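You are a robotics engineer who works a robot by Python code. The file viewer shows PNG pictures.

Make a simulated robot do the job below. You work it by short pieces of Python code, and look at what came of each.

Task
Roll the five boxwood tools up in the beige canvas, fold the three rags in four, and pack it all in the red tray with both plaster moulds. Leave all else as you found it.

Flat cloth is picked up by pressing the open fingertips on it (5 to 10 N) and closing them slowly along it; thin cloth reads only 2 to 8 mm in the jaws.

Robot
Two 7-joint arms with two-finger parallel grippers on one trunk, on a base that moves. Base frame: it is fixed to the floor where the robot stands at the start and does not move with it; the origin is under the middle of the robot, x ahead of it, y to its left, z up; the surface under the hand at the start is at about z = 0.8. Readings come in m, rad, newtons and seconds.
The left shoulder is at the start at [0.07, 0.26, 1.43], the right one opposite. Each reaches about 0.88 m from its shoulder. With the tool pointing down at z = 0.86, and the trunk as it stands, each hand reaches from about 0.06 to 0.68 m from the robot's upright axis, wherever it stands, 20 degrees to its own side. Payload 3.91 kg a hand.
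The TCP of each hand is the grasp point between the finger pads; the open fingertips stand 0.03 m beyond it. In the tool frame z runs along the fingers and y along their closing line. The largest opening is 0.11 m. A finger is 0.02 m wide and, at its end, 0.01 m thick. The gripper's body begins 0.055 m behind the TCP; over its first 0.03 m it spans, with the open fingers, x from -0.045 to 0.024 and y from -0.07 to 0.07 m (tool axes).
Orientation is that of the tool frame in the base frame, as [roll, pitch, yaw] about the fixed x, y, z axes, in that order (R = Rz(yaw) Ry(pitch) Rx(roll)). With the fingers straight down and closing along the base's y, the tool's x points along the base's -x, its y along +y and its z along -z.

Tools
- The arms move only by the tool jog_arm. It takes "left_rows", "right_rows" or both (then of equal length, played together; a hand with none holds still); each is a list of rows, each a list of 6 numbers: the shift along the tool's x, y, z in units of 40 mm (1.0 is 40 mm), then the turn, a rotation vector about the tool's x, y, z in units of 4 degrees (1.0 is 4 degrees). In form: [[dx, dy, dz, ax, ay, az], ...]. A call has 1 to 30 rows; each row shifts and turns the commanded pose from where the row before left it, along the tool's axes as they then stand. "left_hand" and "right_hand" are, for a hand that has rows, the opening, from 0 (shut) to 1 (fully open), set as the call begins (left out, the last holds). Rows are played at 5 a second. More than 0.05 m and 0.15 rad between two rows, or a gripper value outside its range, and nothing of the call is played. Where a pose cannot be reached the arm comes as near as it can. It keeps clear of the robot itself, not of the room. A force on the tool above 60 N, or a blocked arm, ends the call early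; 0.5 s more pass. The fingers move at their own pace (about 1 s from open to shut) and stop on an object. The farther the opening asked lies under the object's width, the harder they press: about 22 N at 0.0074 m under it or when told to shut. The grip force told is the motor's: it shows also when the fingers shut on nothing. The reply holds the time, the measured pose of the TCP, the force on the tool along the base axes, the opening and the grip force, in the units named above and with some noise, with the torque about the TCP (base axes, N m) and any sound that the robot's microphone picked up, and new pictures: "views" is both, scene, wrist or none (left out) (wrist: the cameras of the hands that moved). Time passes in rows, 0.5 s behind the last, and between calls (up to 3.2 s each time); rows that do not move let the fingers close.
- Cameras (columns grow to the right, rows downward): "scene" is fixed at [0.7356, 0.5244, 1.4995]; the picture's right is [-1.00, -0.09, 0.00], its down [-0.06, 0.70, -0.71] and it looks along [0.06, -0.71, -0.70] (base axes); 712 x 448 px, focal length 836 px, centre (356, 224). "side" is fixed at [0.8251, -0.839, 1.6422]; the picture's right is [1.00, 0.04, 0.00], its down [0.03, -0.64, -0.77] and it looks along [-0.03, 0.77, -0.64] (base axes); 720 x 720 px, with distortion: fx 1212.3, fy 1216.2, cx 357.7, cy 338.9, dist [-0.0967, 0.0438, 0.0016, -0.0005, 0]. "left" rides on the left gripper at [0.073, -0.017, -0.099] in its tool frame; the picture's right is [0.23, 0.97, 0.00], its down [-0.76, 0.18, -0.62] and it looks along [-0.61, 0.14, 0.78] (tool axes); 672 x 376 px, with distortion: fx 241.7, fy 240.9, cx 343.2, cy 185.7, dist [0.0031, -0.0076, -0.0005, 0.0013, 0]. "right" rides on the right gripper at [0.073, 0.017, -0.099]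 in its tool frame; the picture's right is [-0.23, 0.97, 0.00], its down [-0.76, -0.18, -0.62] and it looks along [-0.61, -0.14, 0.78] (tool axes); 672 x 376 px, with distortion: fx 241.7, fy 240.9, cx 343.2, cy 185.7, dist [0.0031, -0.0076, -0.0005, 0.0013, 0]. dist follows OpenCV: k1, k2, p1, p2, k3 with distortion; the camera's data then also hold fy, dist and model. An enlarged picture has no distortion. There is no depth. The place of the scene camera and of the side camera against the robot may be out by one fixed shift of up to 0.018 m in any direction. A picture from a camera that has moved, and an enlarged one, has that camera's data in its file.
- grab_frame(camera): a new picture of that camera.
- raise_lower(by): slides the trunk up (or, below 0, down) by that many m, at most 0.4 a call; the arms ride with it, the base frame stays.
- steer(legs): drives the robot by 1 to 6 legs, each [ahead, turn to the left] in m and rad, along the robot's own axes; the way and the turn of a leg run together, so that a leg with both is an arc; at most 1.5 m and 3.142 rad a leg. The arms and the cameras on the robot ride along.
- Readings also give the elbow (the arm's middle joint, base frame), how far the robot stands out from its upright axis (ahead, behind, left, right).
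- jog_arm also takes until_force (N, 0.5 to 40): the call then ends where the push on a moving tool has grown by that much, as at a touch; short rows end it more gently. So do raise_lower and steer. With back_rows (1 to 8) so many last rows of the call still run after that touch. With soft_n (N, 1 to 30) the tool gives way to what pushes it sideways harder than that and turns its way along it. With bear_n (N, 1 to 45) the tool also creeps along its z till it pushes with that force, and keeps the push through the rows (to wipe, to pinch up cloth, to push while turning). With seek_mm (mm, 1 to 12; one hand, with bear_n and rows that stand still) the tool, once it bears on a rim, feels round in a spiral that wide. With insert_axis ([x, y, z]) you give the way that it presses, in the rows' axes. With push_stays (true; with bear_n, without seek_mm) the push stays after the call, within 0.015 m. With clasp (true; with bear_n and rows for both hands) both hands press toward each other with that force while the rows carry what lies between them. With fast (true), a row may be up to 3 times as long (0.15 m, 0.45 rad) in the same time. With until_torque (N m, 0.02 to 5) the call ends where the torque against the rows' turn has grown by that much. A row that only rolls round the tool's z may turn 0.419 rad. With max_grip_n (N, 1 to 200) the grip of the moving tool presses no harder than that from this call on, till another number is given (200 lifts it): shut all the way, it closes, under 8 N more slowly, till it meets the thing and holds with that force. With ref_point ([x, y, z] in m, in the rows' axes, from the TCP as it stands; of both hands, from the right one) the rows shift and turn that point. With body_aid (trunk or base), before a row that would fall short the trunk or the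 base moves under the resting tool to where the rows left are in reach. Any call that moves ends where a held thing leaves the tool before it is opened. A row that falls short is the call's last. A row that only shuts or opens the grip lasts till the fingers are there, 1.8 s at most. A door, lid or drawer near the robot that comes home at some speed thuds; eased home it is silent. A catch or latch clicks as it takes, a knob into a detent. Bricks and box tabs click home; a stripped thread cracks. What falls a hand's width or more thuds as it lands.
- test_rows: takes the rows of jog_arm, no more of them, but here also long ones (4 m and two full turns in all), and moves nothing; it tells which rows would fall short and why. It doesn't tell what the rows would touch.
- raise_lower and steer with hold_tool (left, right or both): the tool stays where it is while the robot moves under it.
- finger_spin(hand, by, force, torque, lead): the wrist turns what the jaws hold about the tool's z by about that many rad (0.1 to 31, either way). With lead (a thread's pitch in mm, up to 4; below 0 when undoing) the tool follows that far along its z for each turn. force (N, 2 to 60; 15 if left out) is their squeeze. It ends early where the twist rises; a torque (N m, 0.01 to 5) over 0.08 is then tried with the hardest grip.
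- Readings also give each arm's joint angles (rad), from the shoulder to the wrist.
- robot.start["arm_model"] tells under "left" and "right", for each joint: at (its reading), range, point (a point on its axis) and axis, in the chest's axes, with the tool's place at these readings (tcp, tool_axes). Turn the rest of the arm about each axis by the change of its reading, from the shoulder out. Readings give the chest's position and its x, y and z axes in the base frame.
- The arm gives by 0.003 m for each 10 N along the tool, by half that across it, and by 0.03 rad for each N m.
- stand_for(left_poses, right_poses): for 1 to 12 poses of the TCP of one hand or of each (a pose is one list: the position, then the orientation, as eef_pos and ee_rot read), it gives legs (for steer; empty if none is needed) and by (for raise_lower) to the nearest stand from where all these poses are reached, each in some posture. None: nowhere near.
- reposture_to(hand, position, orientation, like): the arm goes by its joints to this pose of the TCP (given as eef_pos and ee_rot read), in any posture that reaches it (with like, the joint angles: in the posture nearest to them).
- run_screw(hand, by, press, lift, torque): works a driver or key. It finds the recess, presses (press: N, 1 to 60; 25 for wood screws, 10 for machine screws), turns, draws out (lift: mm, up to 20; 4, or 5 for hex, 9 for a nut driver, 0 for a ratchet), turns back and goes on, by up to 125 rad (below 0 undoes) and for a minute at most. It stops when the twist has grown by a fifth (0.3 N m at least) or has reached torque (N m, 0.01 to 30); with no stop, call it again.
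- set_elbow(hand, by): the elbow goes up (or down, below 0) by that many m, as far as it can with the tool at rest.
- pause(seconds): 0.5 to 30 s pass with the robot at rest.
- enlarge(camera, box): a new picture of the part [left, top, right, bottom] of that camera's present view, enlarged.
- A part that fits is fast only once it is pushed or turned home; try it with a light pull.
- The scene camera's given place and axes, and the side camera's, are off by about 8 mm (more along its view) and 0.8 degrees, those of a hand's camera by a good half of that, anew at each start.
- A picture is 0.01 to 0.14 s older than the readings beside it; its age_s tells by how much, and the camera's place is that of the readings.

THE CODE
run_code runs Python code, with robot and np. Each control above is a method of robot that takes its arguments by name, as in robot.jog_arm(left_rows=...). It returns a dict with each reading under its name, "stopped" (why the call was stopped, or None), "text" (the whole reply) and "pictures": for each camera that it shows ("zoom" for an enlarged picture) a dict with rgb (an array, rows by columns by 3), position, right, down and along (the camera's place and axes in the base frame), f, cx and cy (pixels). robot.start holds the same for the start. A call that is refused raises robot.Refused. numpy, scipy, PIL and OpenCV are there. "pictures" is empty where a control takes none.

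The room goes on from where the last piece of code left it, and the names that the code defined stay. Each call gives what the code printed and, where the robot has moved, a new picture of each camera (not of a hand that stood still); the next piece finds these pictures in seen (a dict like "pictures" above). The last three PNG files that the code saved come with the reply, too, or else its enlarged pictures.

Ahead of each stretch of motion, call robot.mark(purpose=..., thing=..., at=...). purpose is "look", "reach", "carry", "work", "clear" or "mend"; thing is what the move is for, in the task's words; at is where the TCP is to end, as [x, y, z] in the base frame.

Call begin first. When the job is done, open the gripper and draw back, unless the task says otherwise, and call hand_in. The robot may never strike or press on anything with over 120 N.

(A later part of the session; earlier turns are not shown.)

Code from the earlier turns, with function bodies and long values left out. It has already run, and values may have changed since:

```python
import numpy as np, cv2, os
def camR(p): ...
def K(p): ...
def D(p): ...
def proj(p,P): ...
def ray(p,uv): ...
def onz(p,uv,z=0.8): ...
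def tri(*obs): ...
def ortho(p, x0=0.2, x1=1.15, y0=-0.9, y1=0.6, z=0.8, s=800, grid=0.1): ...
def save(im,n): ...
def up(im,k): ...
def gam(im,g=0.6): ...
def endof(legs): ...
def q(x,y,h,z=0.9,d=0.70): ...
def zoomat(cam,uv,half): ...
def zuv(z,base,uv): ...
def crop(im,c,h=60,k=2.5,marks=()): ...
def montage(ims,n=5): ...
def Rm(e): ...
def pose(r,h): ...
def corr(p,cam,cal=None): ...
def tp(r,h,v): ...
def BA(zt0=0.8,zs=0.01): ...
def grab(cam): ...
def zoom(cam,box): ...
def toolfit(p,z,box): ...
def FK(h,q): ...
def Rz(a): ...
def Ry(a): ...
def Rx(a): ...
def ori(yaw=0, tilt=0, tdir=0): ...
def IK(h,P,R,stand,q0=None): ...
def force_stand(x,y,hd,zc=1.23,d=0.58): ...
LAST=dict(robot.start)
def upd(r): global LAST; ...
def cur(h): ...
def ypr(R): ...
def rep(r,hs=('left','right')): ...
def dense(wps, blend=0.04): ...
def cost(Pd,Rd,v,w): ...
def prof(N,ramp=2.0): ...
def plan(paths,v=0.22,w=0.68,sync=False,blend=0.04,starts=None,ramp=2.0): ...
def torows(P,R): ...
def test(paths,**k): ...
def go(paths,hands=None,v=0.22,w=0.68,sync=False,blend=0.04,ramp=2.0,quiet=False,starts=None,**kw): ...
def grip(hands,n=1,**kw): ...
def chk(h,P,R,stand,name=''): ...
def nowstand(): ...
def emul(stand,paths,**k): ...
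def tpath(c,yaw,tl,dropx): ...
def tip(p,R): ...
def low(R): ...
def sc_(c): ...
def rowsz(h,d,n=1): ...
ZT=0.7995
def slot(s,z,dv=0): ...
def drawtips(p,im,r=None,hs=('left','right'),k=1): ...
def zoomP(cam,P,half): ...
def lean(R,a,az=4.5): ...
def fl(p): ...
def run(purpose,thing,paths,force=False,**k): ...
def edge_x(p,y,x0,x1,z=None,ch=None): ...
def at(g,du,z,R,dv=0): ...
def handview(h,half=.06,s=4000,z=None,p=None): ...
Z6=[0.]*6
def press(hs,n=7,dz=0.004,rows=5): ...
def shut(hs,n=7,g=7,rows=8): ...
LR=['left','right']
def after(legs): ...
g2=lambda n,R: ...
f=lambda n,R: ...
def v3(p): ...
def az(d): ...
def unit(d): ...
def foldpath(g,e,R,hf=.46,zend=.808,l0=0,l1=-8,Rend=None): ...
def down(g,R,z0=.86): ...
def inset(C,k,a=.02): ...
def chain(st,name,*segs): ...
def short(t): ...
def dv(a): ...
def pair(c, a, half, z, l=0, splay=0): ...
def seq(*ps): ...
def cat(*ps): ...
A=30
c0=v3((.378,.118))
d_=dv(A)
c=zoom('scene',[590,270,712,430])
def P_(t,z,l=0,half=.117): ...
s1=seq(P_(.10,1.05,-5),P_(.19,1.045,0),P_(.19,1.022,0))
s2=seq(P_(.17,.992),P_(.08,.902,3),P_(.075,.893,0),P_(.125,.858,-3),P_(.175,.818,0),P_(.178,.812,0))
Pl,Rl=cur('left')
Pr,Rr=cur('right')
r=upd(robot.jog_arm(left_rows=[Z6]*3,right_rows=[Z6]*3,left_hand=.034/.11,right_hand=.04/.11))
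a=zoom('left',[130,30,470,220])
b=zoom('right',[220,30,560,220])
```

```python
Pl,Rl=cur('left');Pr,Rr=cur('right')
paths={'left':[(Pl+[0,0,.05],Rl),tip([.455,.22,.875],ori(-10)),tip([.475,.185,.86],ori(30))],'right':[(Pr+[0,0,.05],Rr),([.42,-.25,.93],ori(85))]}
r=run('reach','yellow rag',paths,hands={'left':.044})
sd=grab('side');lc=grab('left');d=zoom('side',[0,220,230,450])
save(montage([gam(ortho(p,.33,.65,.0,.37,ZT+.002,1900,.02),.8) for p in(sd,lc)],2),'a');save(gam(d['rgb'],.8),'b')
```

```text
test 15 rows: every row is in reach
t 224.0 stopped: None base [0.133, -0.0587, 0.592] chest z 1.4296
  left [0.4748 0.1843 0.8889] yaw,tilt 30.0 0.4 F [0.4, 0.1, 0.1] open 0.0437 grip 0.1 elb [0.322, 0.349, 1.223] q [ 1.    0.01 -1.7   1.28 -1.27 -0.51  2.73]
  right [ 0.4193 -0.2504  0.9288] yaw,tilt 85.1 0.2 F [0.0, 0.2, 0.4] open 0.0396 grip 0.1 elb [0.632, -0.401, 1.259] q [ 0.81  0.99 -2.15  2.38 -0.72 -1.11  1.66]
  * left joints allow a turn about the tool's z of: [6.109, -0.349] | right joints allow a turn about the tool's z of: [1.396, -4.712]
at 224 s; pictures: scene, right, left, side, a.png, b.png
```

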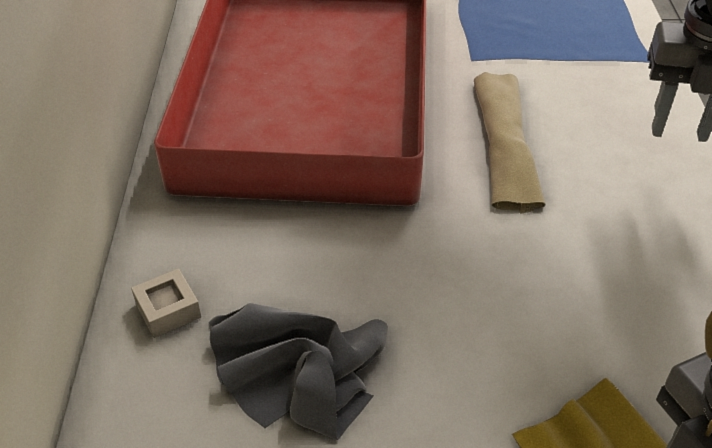

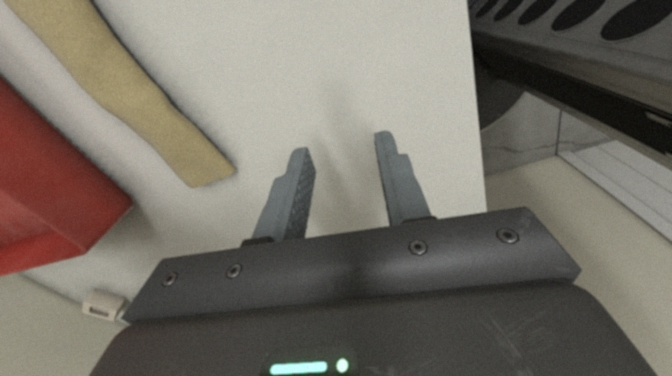

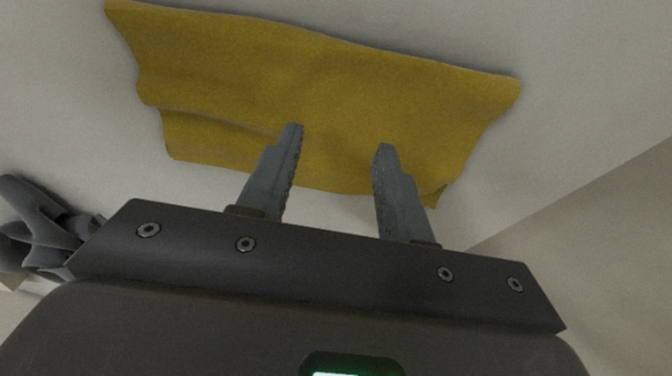

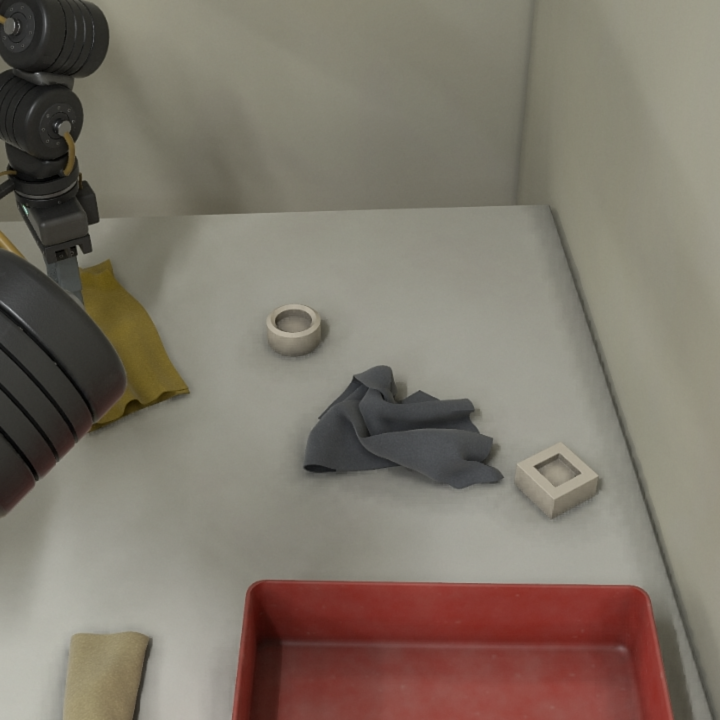

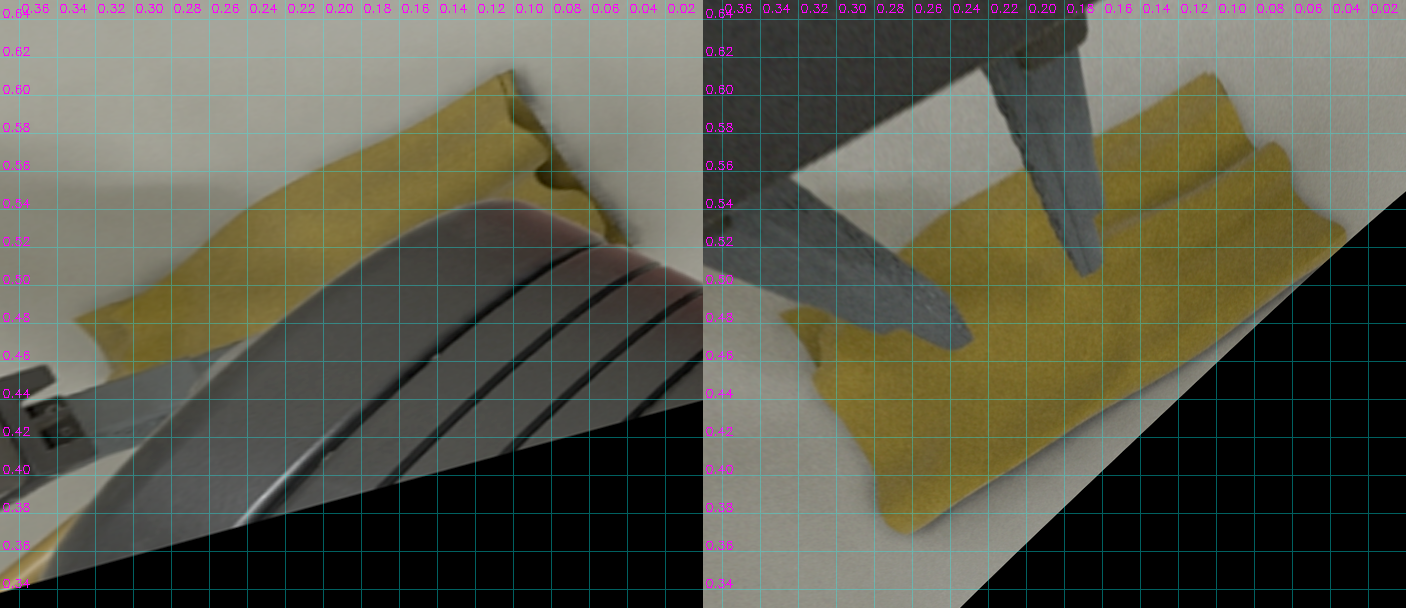

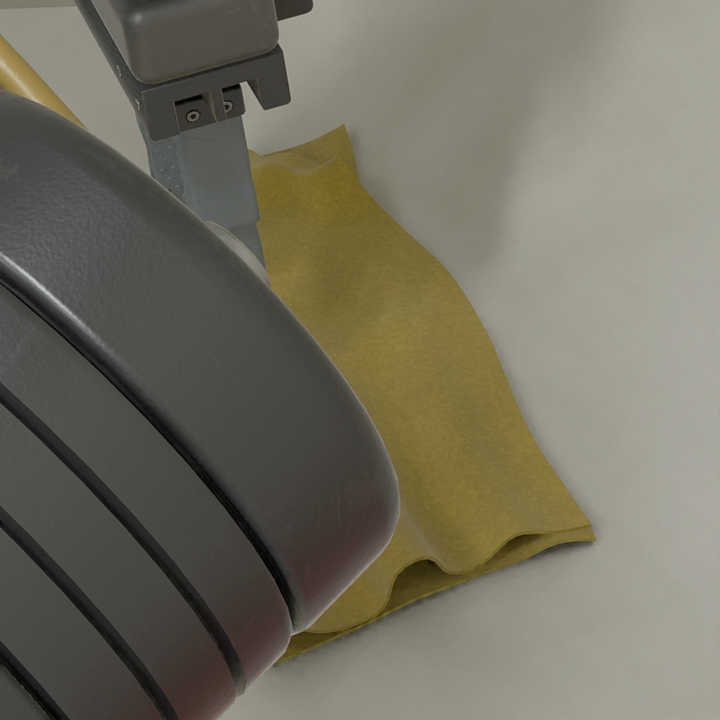

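```python
Rc=ori(31.7);gc=v3((.503,.186))
r=run('reach','yellow rag',{'left':[tip(gc+[0,0,.84],Rc),tip(gc+[0,0,.809],Rc)]},v=.1,quiet=True)
robot.mark(purpose='work',thing='yellow rag',at=fl(gc+[0,0,.832]))
r=press(['left'],n=7,dz=.006,rows=4)
r=shut(['left'],n=7,g=7.5,rows=3)
a=zoom('left',[200,20,490,220]);d=zoom('side',[0,220,230,450])
save(montage([gam(a['rgb'],.7),cv2.resize(gam(d['rgb'],.8),(500,500))],2),'a')
```

```text
test 5 rows: every row is in reach
t 226.6 stopped: None base [0.133, -0.0587, 0.592] chest z 1.4296
  left [0.5033 0.1855 0.8318] yaw,tilt 31.8 0.0 F [-0.6, 1.1, 6.7] open 0.0437 grip 0.1 elb [0.329, 0.303, 1.204] q [ 0.94 -0.1  -1.74  0.9  -1.09 -0.43  2.48]
  * left joints allow a turn about the tool's z of: [6.109, -1.745]
t 230.2 stopped: None base [0.133, -0.0587, 0.592] chest z 1.4297
  left [0.5036 0.1847 0.8324] yaw,tilt 31.5 0.2 F [0.0, -0.1, 6.2] open 0.0096 grip 6.5 elb [0.329, 0.303, 1.204] q [ 0.93 -0.1  -1.74  0.9  -1.09 -0.43  2.47]
  * left joints allow a turn about the tool's z of: [6.109, -1.745]
at 230 s; pictures: scene, left, side, a.png
```

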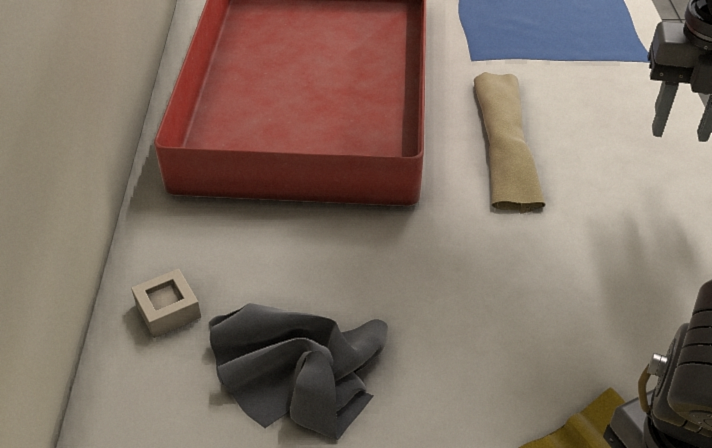

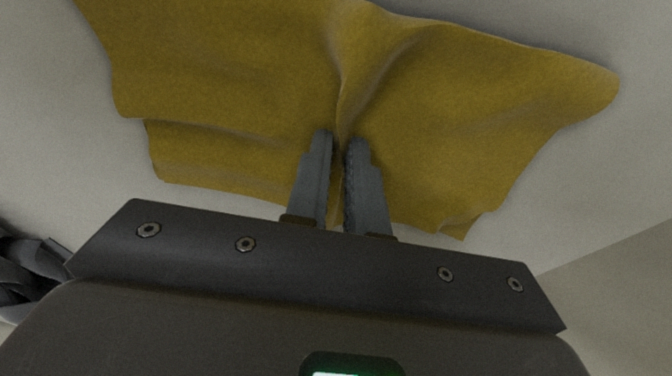

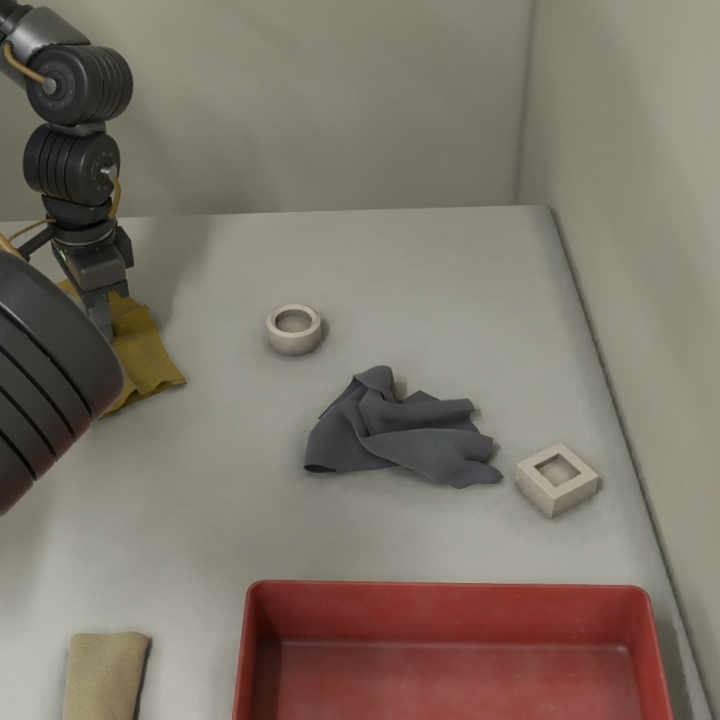

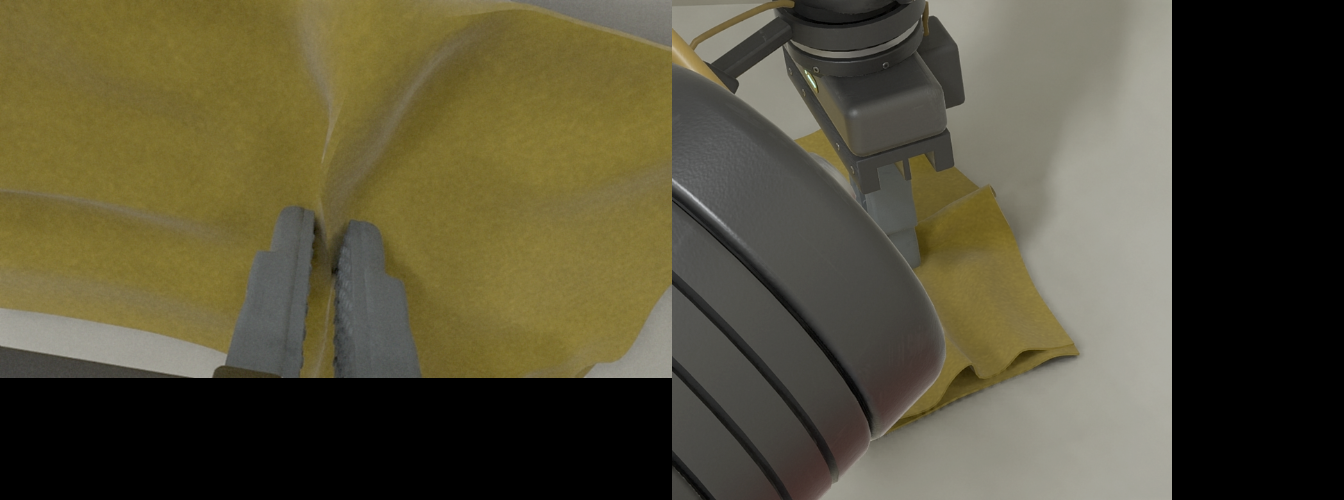

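```python
r=upd(robot.jog_arm(left_rows=[[0,0,-.0012/.04,0,0,0],Z6,Z6,Z6],left_hand=0.,max_grip_n=200));rep(r,['left'])
a=zoom('left',[260,60,430,200]);d=zoom('side',[60,260,200,400])
save(montage([gam(a['rgb'],.7),gam(d['rgb'],.8)],2),'a')
```

```text
t 231.2 stopped: None base [0.133, -0.0587, 0.592] chest z 1.4296
  left [0.5033 0.1847 0.8336] yaw,tilt 31.4 0.2 F [0.1, -0.5, 6.5] open 0.0067 grip 16.5 elb [0.328, 0.305, 1.204] q [ 0.94 -0.1  -1.73  0.91 -1.09 -0.43  2.48]
  * left joints allow a turn about the tool's z of: [6.109, -1.745]
at 231 s; pictures: scene, side, a.png
```

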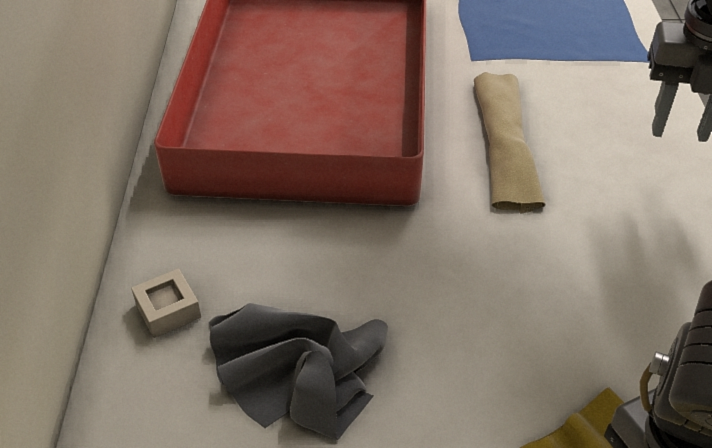

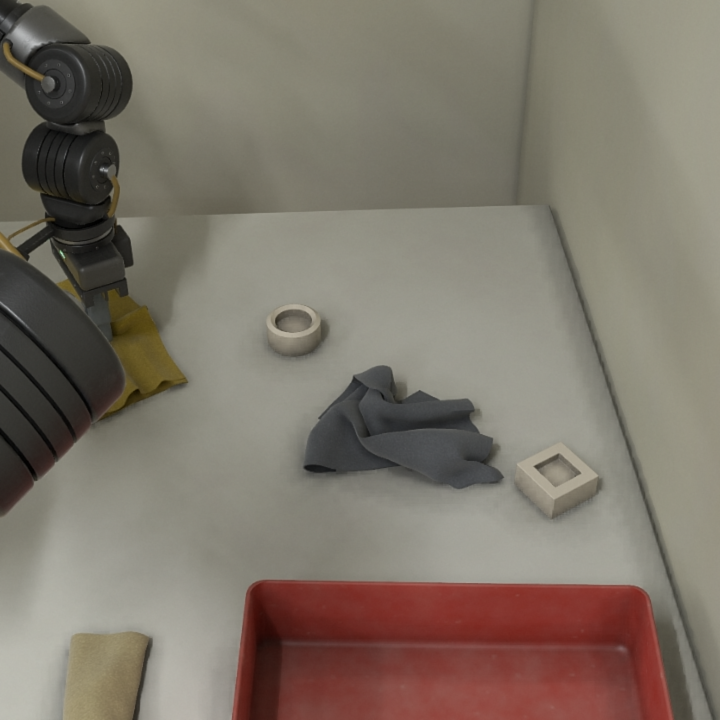

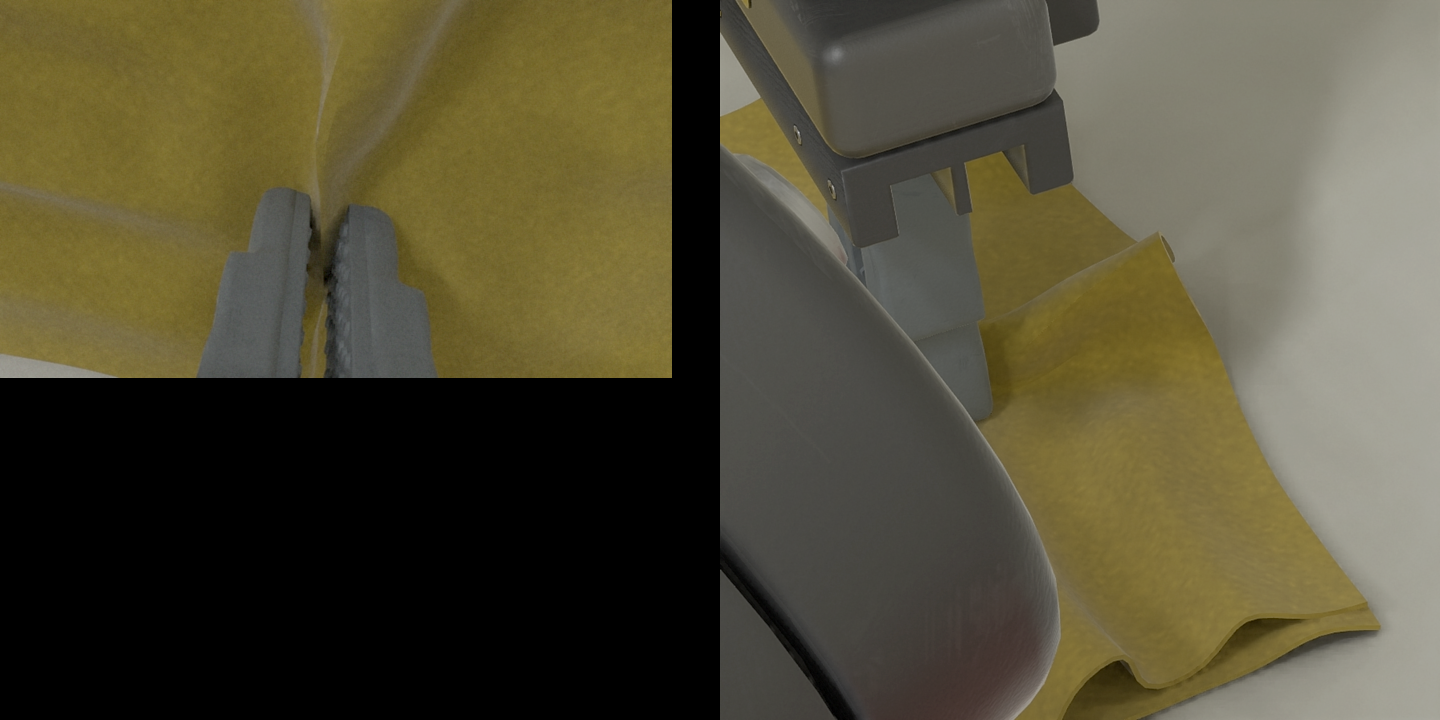

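```python
r=run('work','yellow rag',{'left':[tip(gc+[0,0,.833],Rc)]},v=.04)
a=zoom('left',[130,0,560,240]);d=zoom('side',[50,260,210,420])
save(montage([gam(a['rgb'],.7),gam(d['rgb'],.8)],2),'a')
```

```text
test 6 rows: every row is in reach
t 232.7 stopped: None base [0.133, -0.0587, 0.592] chest z 1.4296
  left [0.5028 0.1874 0.8608] yaw,tilt 31.9 0.2 F [0.3, 0.0, -0.3] open 0.0041 grip 22.4 elb [0.328, 0.323, 1.214] q [ 0.97 -0.06 -1.69  1.03 -1.17 -0.47  2.56]
  * left joints allow a turn about the tool's z of: [6.109, -1.571]
at 233 s; pictures: scene, left, side, a.png
```

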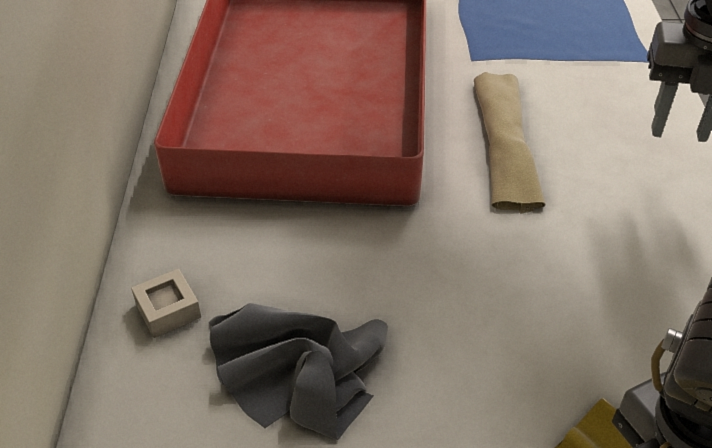

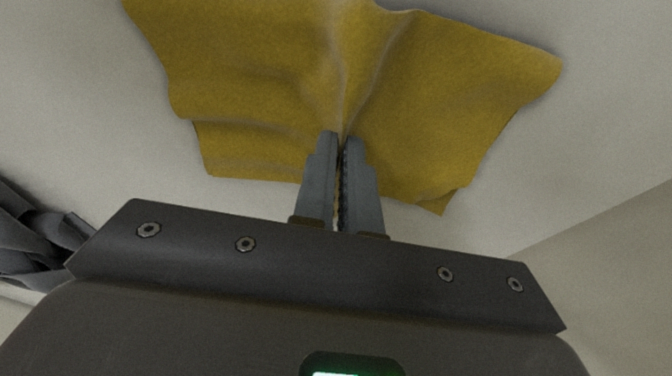

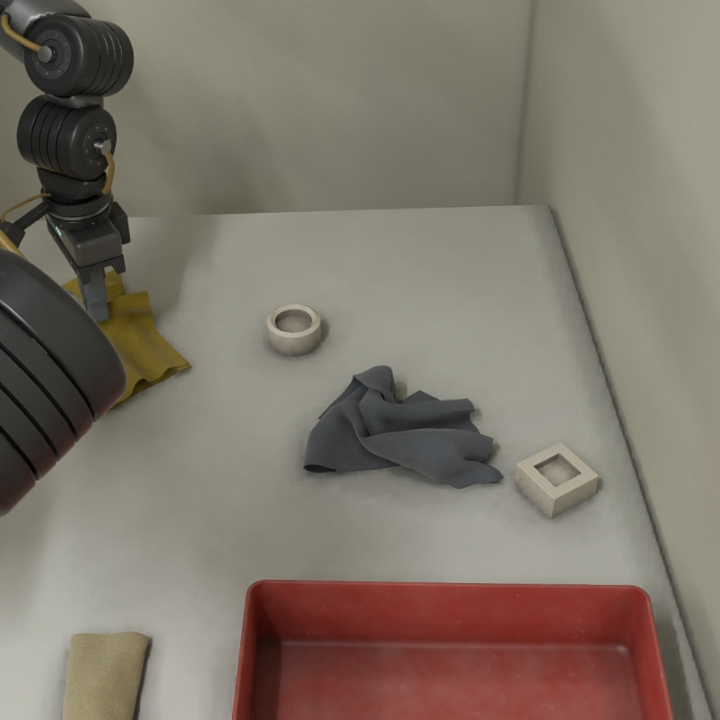

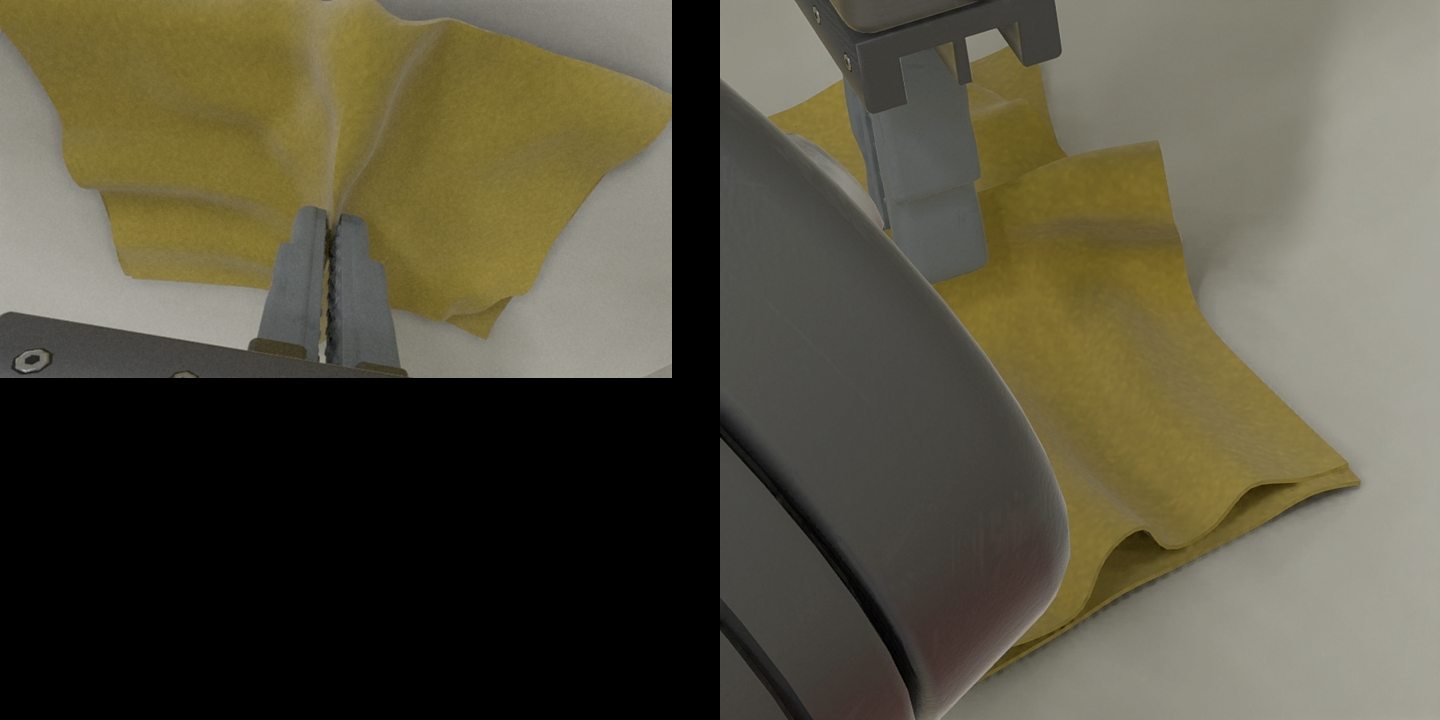

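```python
r=run('work','yellow rag',{'left':[tip(gc+[0,0,.885],Rc)]},v=.06,quiet=True)
a0=zoom('left',[170,0,520,220]);d0=zoom('side',[20,220,220,420])
save(montage([gam(a0['rgb'],.7),gam(d0['rgb'],.8)],2),'a');rep(r,['left'])
```

```text
test 7 rows: every row is in reach
t 234.5 stopped: None base [0.133, -0.0587, 0.592] chest z 1.4296
  left [0.5033 0.185  0.915 ] yaw,tilt 31.8 0.4 F [0.3, -0.1, 0.2] open 0.0041 grip 21.9 elb [0.336, 0.338, 1.235] q [ 1.03 -0.04 -1.61  1.2  -1.35 -0.49  2.72]
  * left joints allow a turn about the tool's z of: [6.283, -0.349]
at 235 s; pictures: scene, left, side, a.png
```

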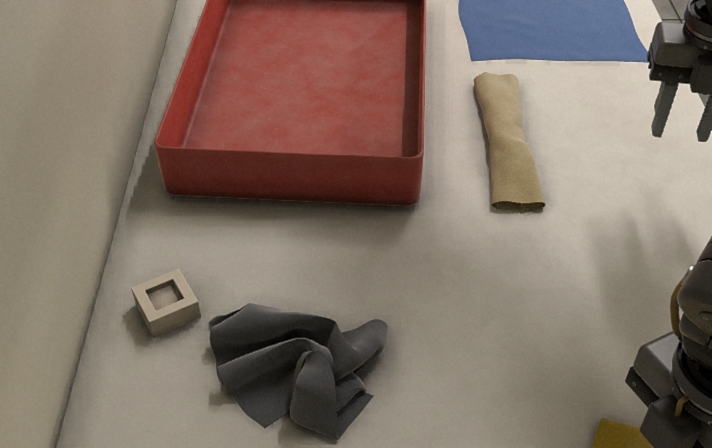

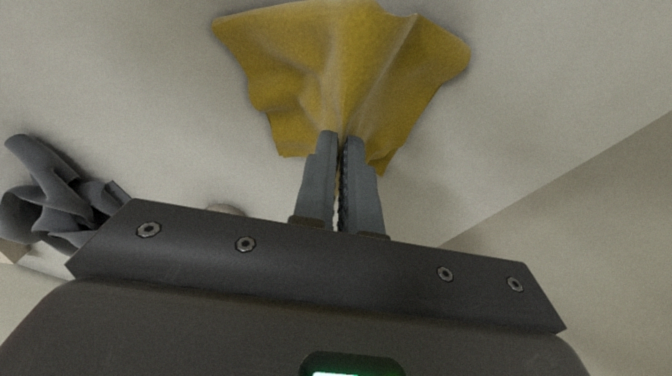

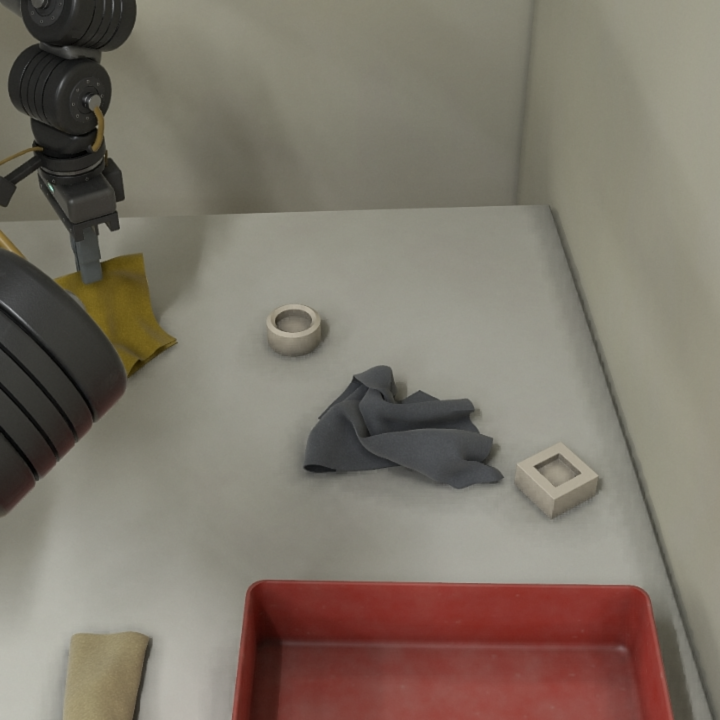

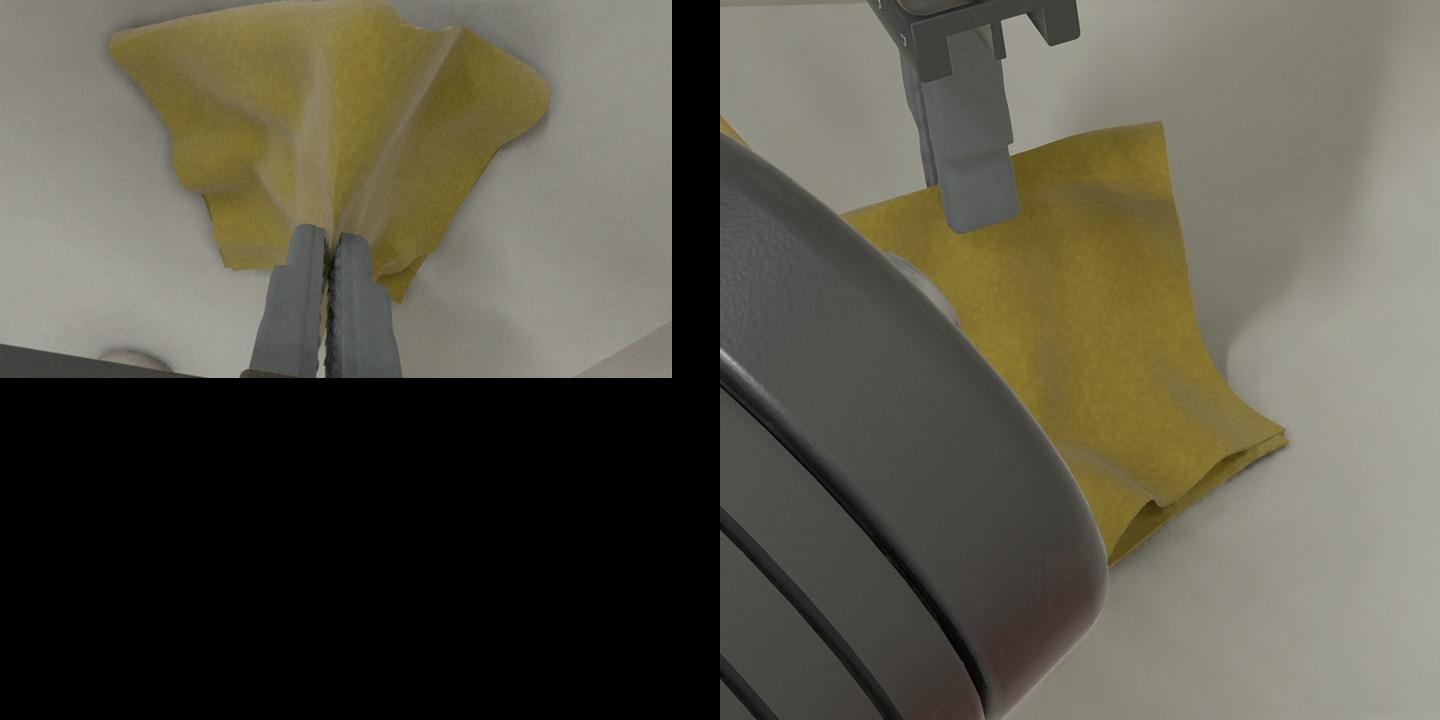

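```python
r=run('work','yellow rag',{'left':[tip(gc+[0,0,.95],Rc)]},v=.08)
a0=zoom('left',[170,0,520,220]);d0=zoom('side',[0,160,220,380])
save(montage([gam(a0['rgb'],.7),gam(d0['rgb'],.8)],2),'a')
```

```text
test 6 rows: every row is in reach
t 236.4 stopped: None base [0.133, -0.0587, 0.592] chest z 1.429
  left [0.5033 0.1868 0.98  ] yaw,tilt 31.9 0.2 F [0.4, -0.2, -0.1] open 0.0041 grip 21.9 elb [0.361, 0.363, 1.306] q [ 1.25 -0.02 -1.77  1.43 -1.33 -0.28  2.98]
  * left joints allow a turn about the tool's z of: [6.283, 0.0]
at 238 s; pictures: scene, left, side, a.png
```

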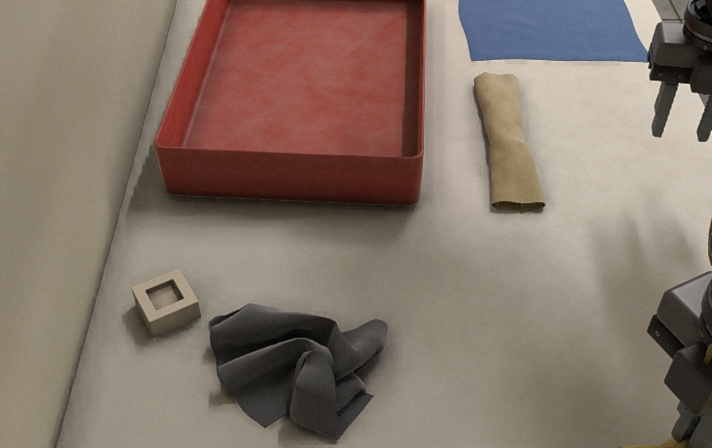

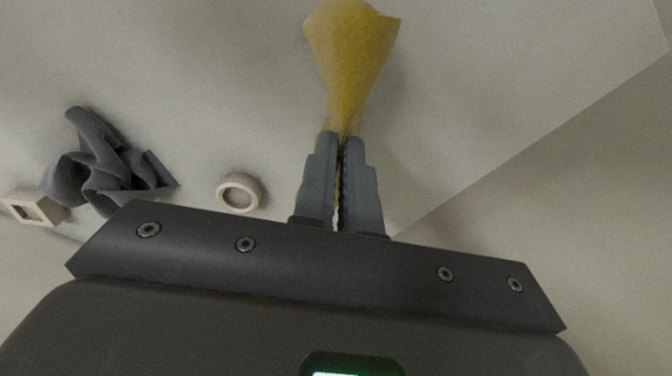

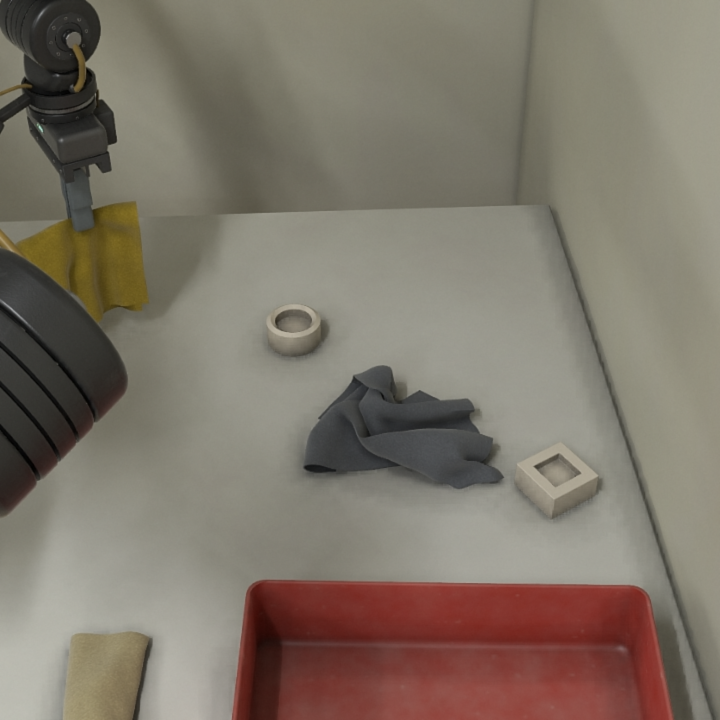

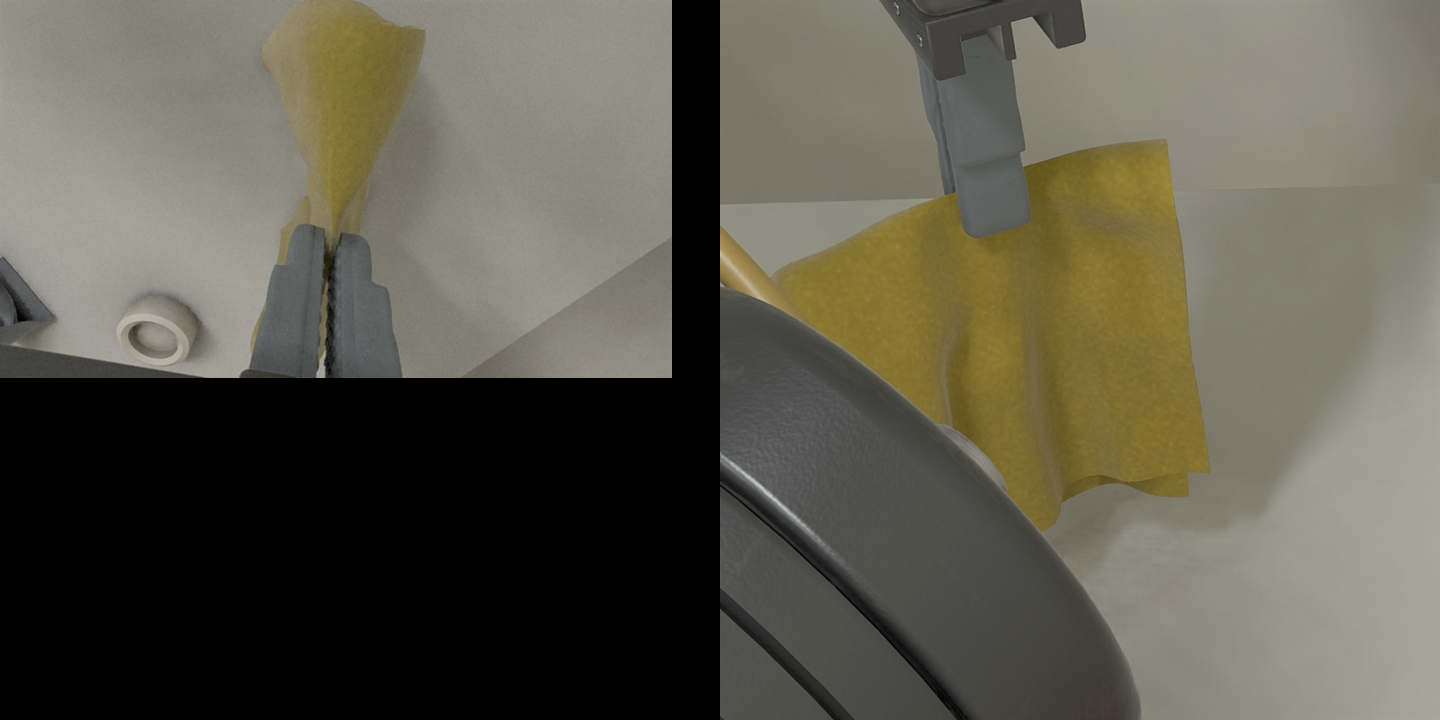

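```python
def laypath(p0,a,R,L=.135,z0=.935,l=-38,zend=.816):
    p0=v3(p0);d=dv(a)
    return [tip(p0+[0,0,z0],lean(R,l*.6,a)),tip(p0+d*.18*L+[0,0,z0-.03],lean(R,l*.8,a)),tip(p0+d*.55*L+[0,0,(z0+zend)/2-.012],lean(R,l,a)),tip(p0+d*L+[0,0,zend],lean(R,l,a))]
paths={'left':laypath((.468,.37),-86,ori(4),L=.14)}
test(paths,v=.1,blend=.02)
pl=plan(paths,v=.1,blend=.02)['left'];q=np.array(LAST['left_joint angles'])
```

```text
test 20 rows: left hand would fall short: row 17, 18, 19, 20 (row 17: the arm would meet the robot's body; short by 0.015 m and 0.0 rad; another posture of the arm reaches the last pose; with body_aid the robot looks for a place from which the rows are in reach)
at 238 s; pictures: scene, side
```

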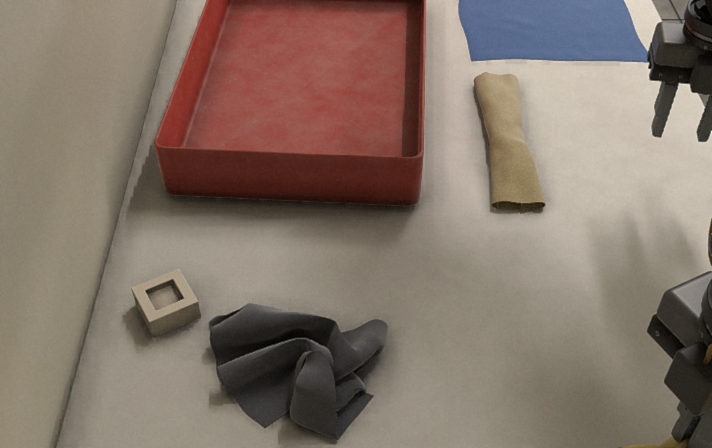

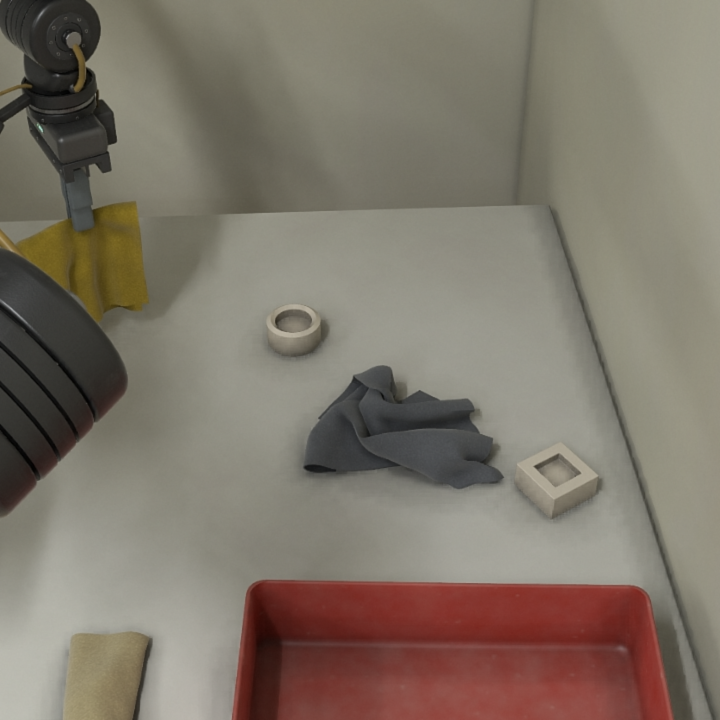

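```python
for p0,a,l in(((.468,.37),-86,-30),((.44,.37),-86,-34),((.44,.37),-86,-28),((.44,.37),-86,-20)):
    paths={'left':laypath(p0,a,ori(a+90),L=.14,l=l,zend=.814)}
    if 'every row' in test(paths,v=.1,blend=.02): break
print(p0,a,l)
r=run('work','yellow rag',paths,v=.1,blend=.02)
a0=zoom('left',[200,0,620,236]);d0=zoom('side',[0,170,200,370])
save(montage([gam(a0['rgb'],.7),gam(d0['rgb'],.8)],2),'a')
```

```text
test 20 rows: left hand would fall short: row 20 (row 20: the arm would meet the robot's body; short by 0.006 m and 0.0 rad; another posture of the arm reaches the last pose; with body_aid the robot looks for a place from which the rows are in reach)
test 20 rows: left hand would fall short: row 19 (row 19: the arm would meet the robot's body; short by 0.006 m and 0.0 rad; another posture of the arm reaches the last pose; with body_aid the robot looks for a place from which the rows are in reach)
test 20 rows: every row is in reach
(0.44, 0.37) -86 -28
test 20 rows: every row is in reach
t 242.1 stopped: None base [0.133, -0.0587, 0.592] chest z 1.4294
  left [0.4509 0.2168 0.8399] yaw,tilt 4.2 28.1 F [0.2, -0.4, 0.0] open 0.0041 grip 21.7 elb [0.355, 0.247, 1.219] q [ 0.99 -0.28 -2.16  0.96 -1.34 -0.56  2.54]
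  * left joints allow a turn about the tool's z of: [1.222, -3.316]
at 242 s; pictures: scene, left, side, a.png
```

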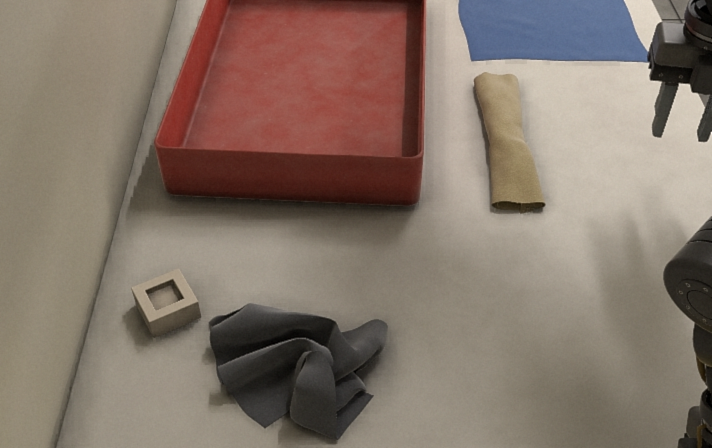

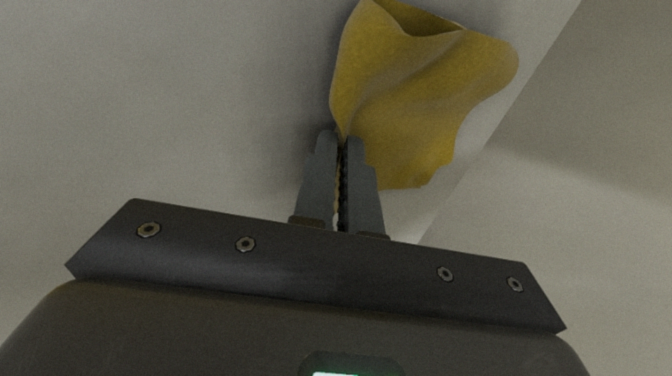

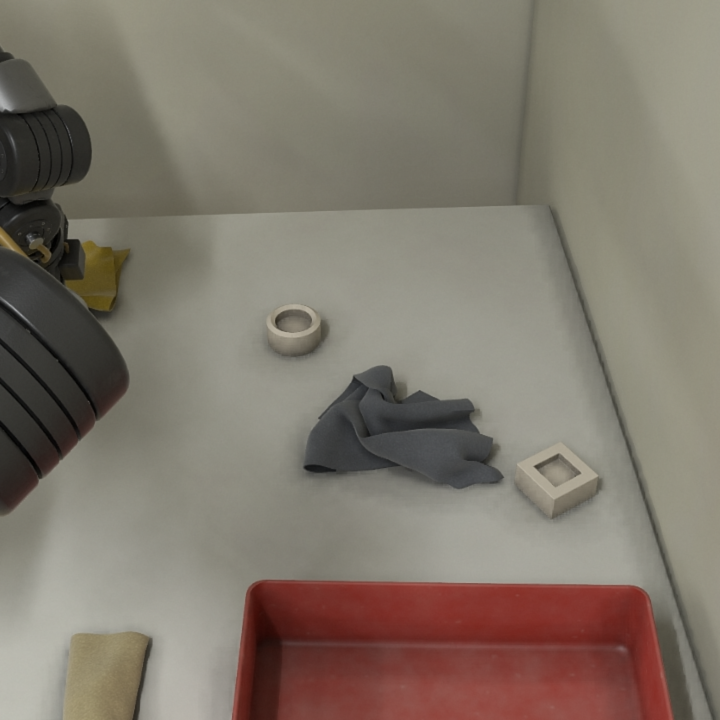

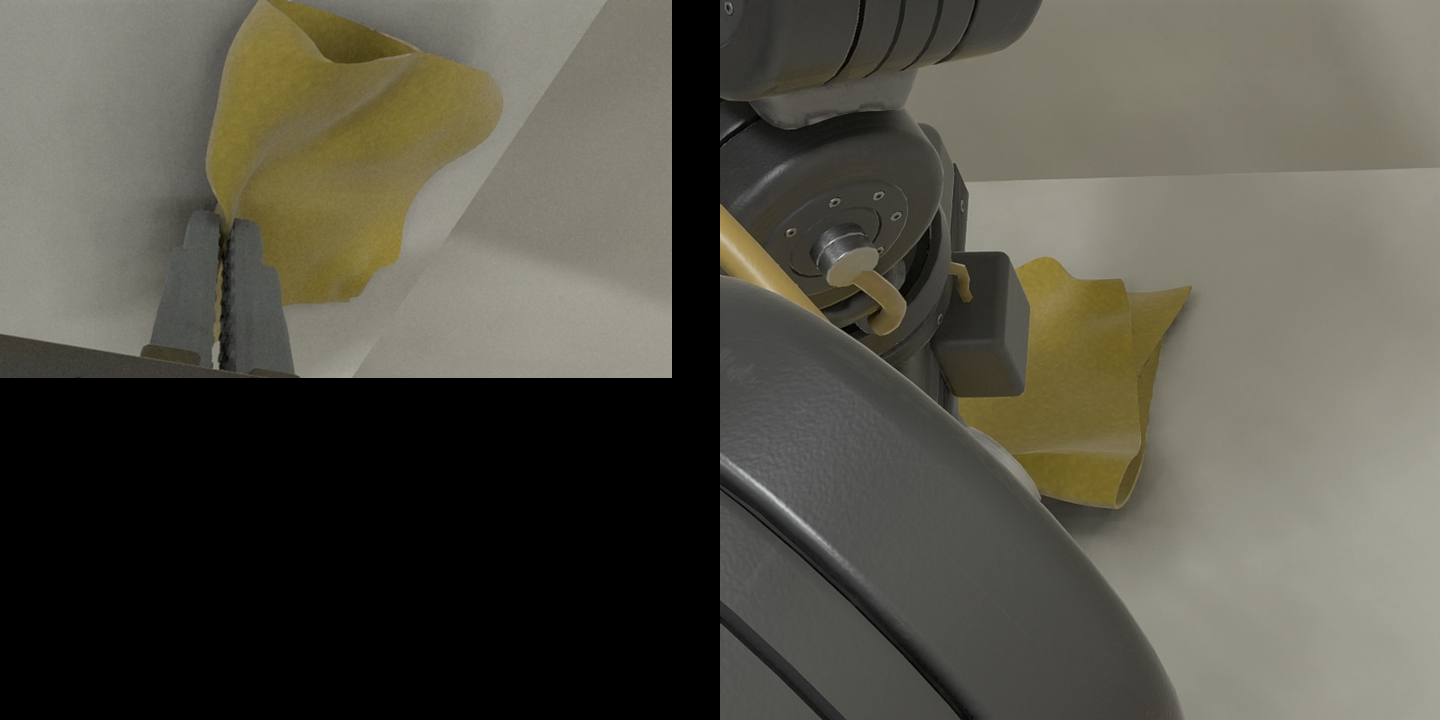

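```python
robot.mark(purpose='clear',thing='yellow rag',at=[.44,.29,.93])
r=grip({'left':.034},n=2)
P,R=cur('left')
r=run('clear','yellow rag',{'left':[(P-R[:,2]*.04+[0,-.01,0],R),([.45,.26,.93],ori(4))]},v=.15)
lc=grab('left');d0=zoom('side',[0,190,180,370]);a0=zoom('left',[230,0,530,200])
save(montage([gam(ortho(lc,.34,.56,.17,.40,ZT+.004,2500,.02),.7),gam(d0['rgb'],.8),gam(a0['rgb'],.7)],2),'a')
```

```text
t 243.2 stopped: None base [0.133, -0.0587, 0.592] chest z 1.4294
  left [0.451  0.2164 0.8398] yaw,tilt 4.1 28.1 F [0.2, -0.4, -0.3] open 0.034 grip 0.0 elb [0.355, 0.247, 1.219] q [ 0.99 -0.29 -2.16  0.96 -1.34 -0.56  2.54]
  * left joints allow a turn about the tool's z of: [1.222, -3.316]
test 7 rows: every row is in reach
t 245.4 stopped: None base [0.133, -0.0587, 0.592] chest z 1.4302
  left [0.4498 0.2596 0.9312] yaw,tilt 3.8 0.3 F [0.4, -0.3, 0.1] open 0.034 grip 0.0 elb [0.314, 0.424, 1.295] q [ 1.23  0.18 -1.92  1.55 -1.15 -0.33  2.4 ]
  * left joints allow a turn about the tool's z of: [5.585, -0.698]
at 245 s; pictures: scene, left, side, a.png
```

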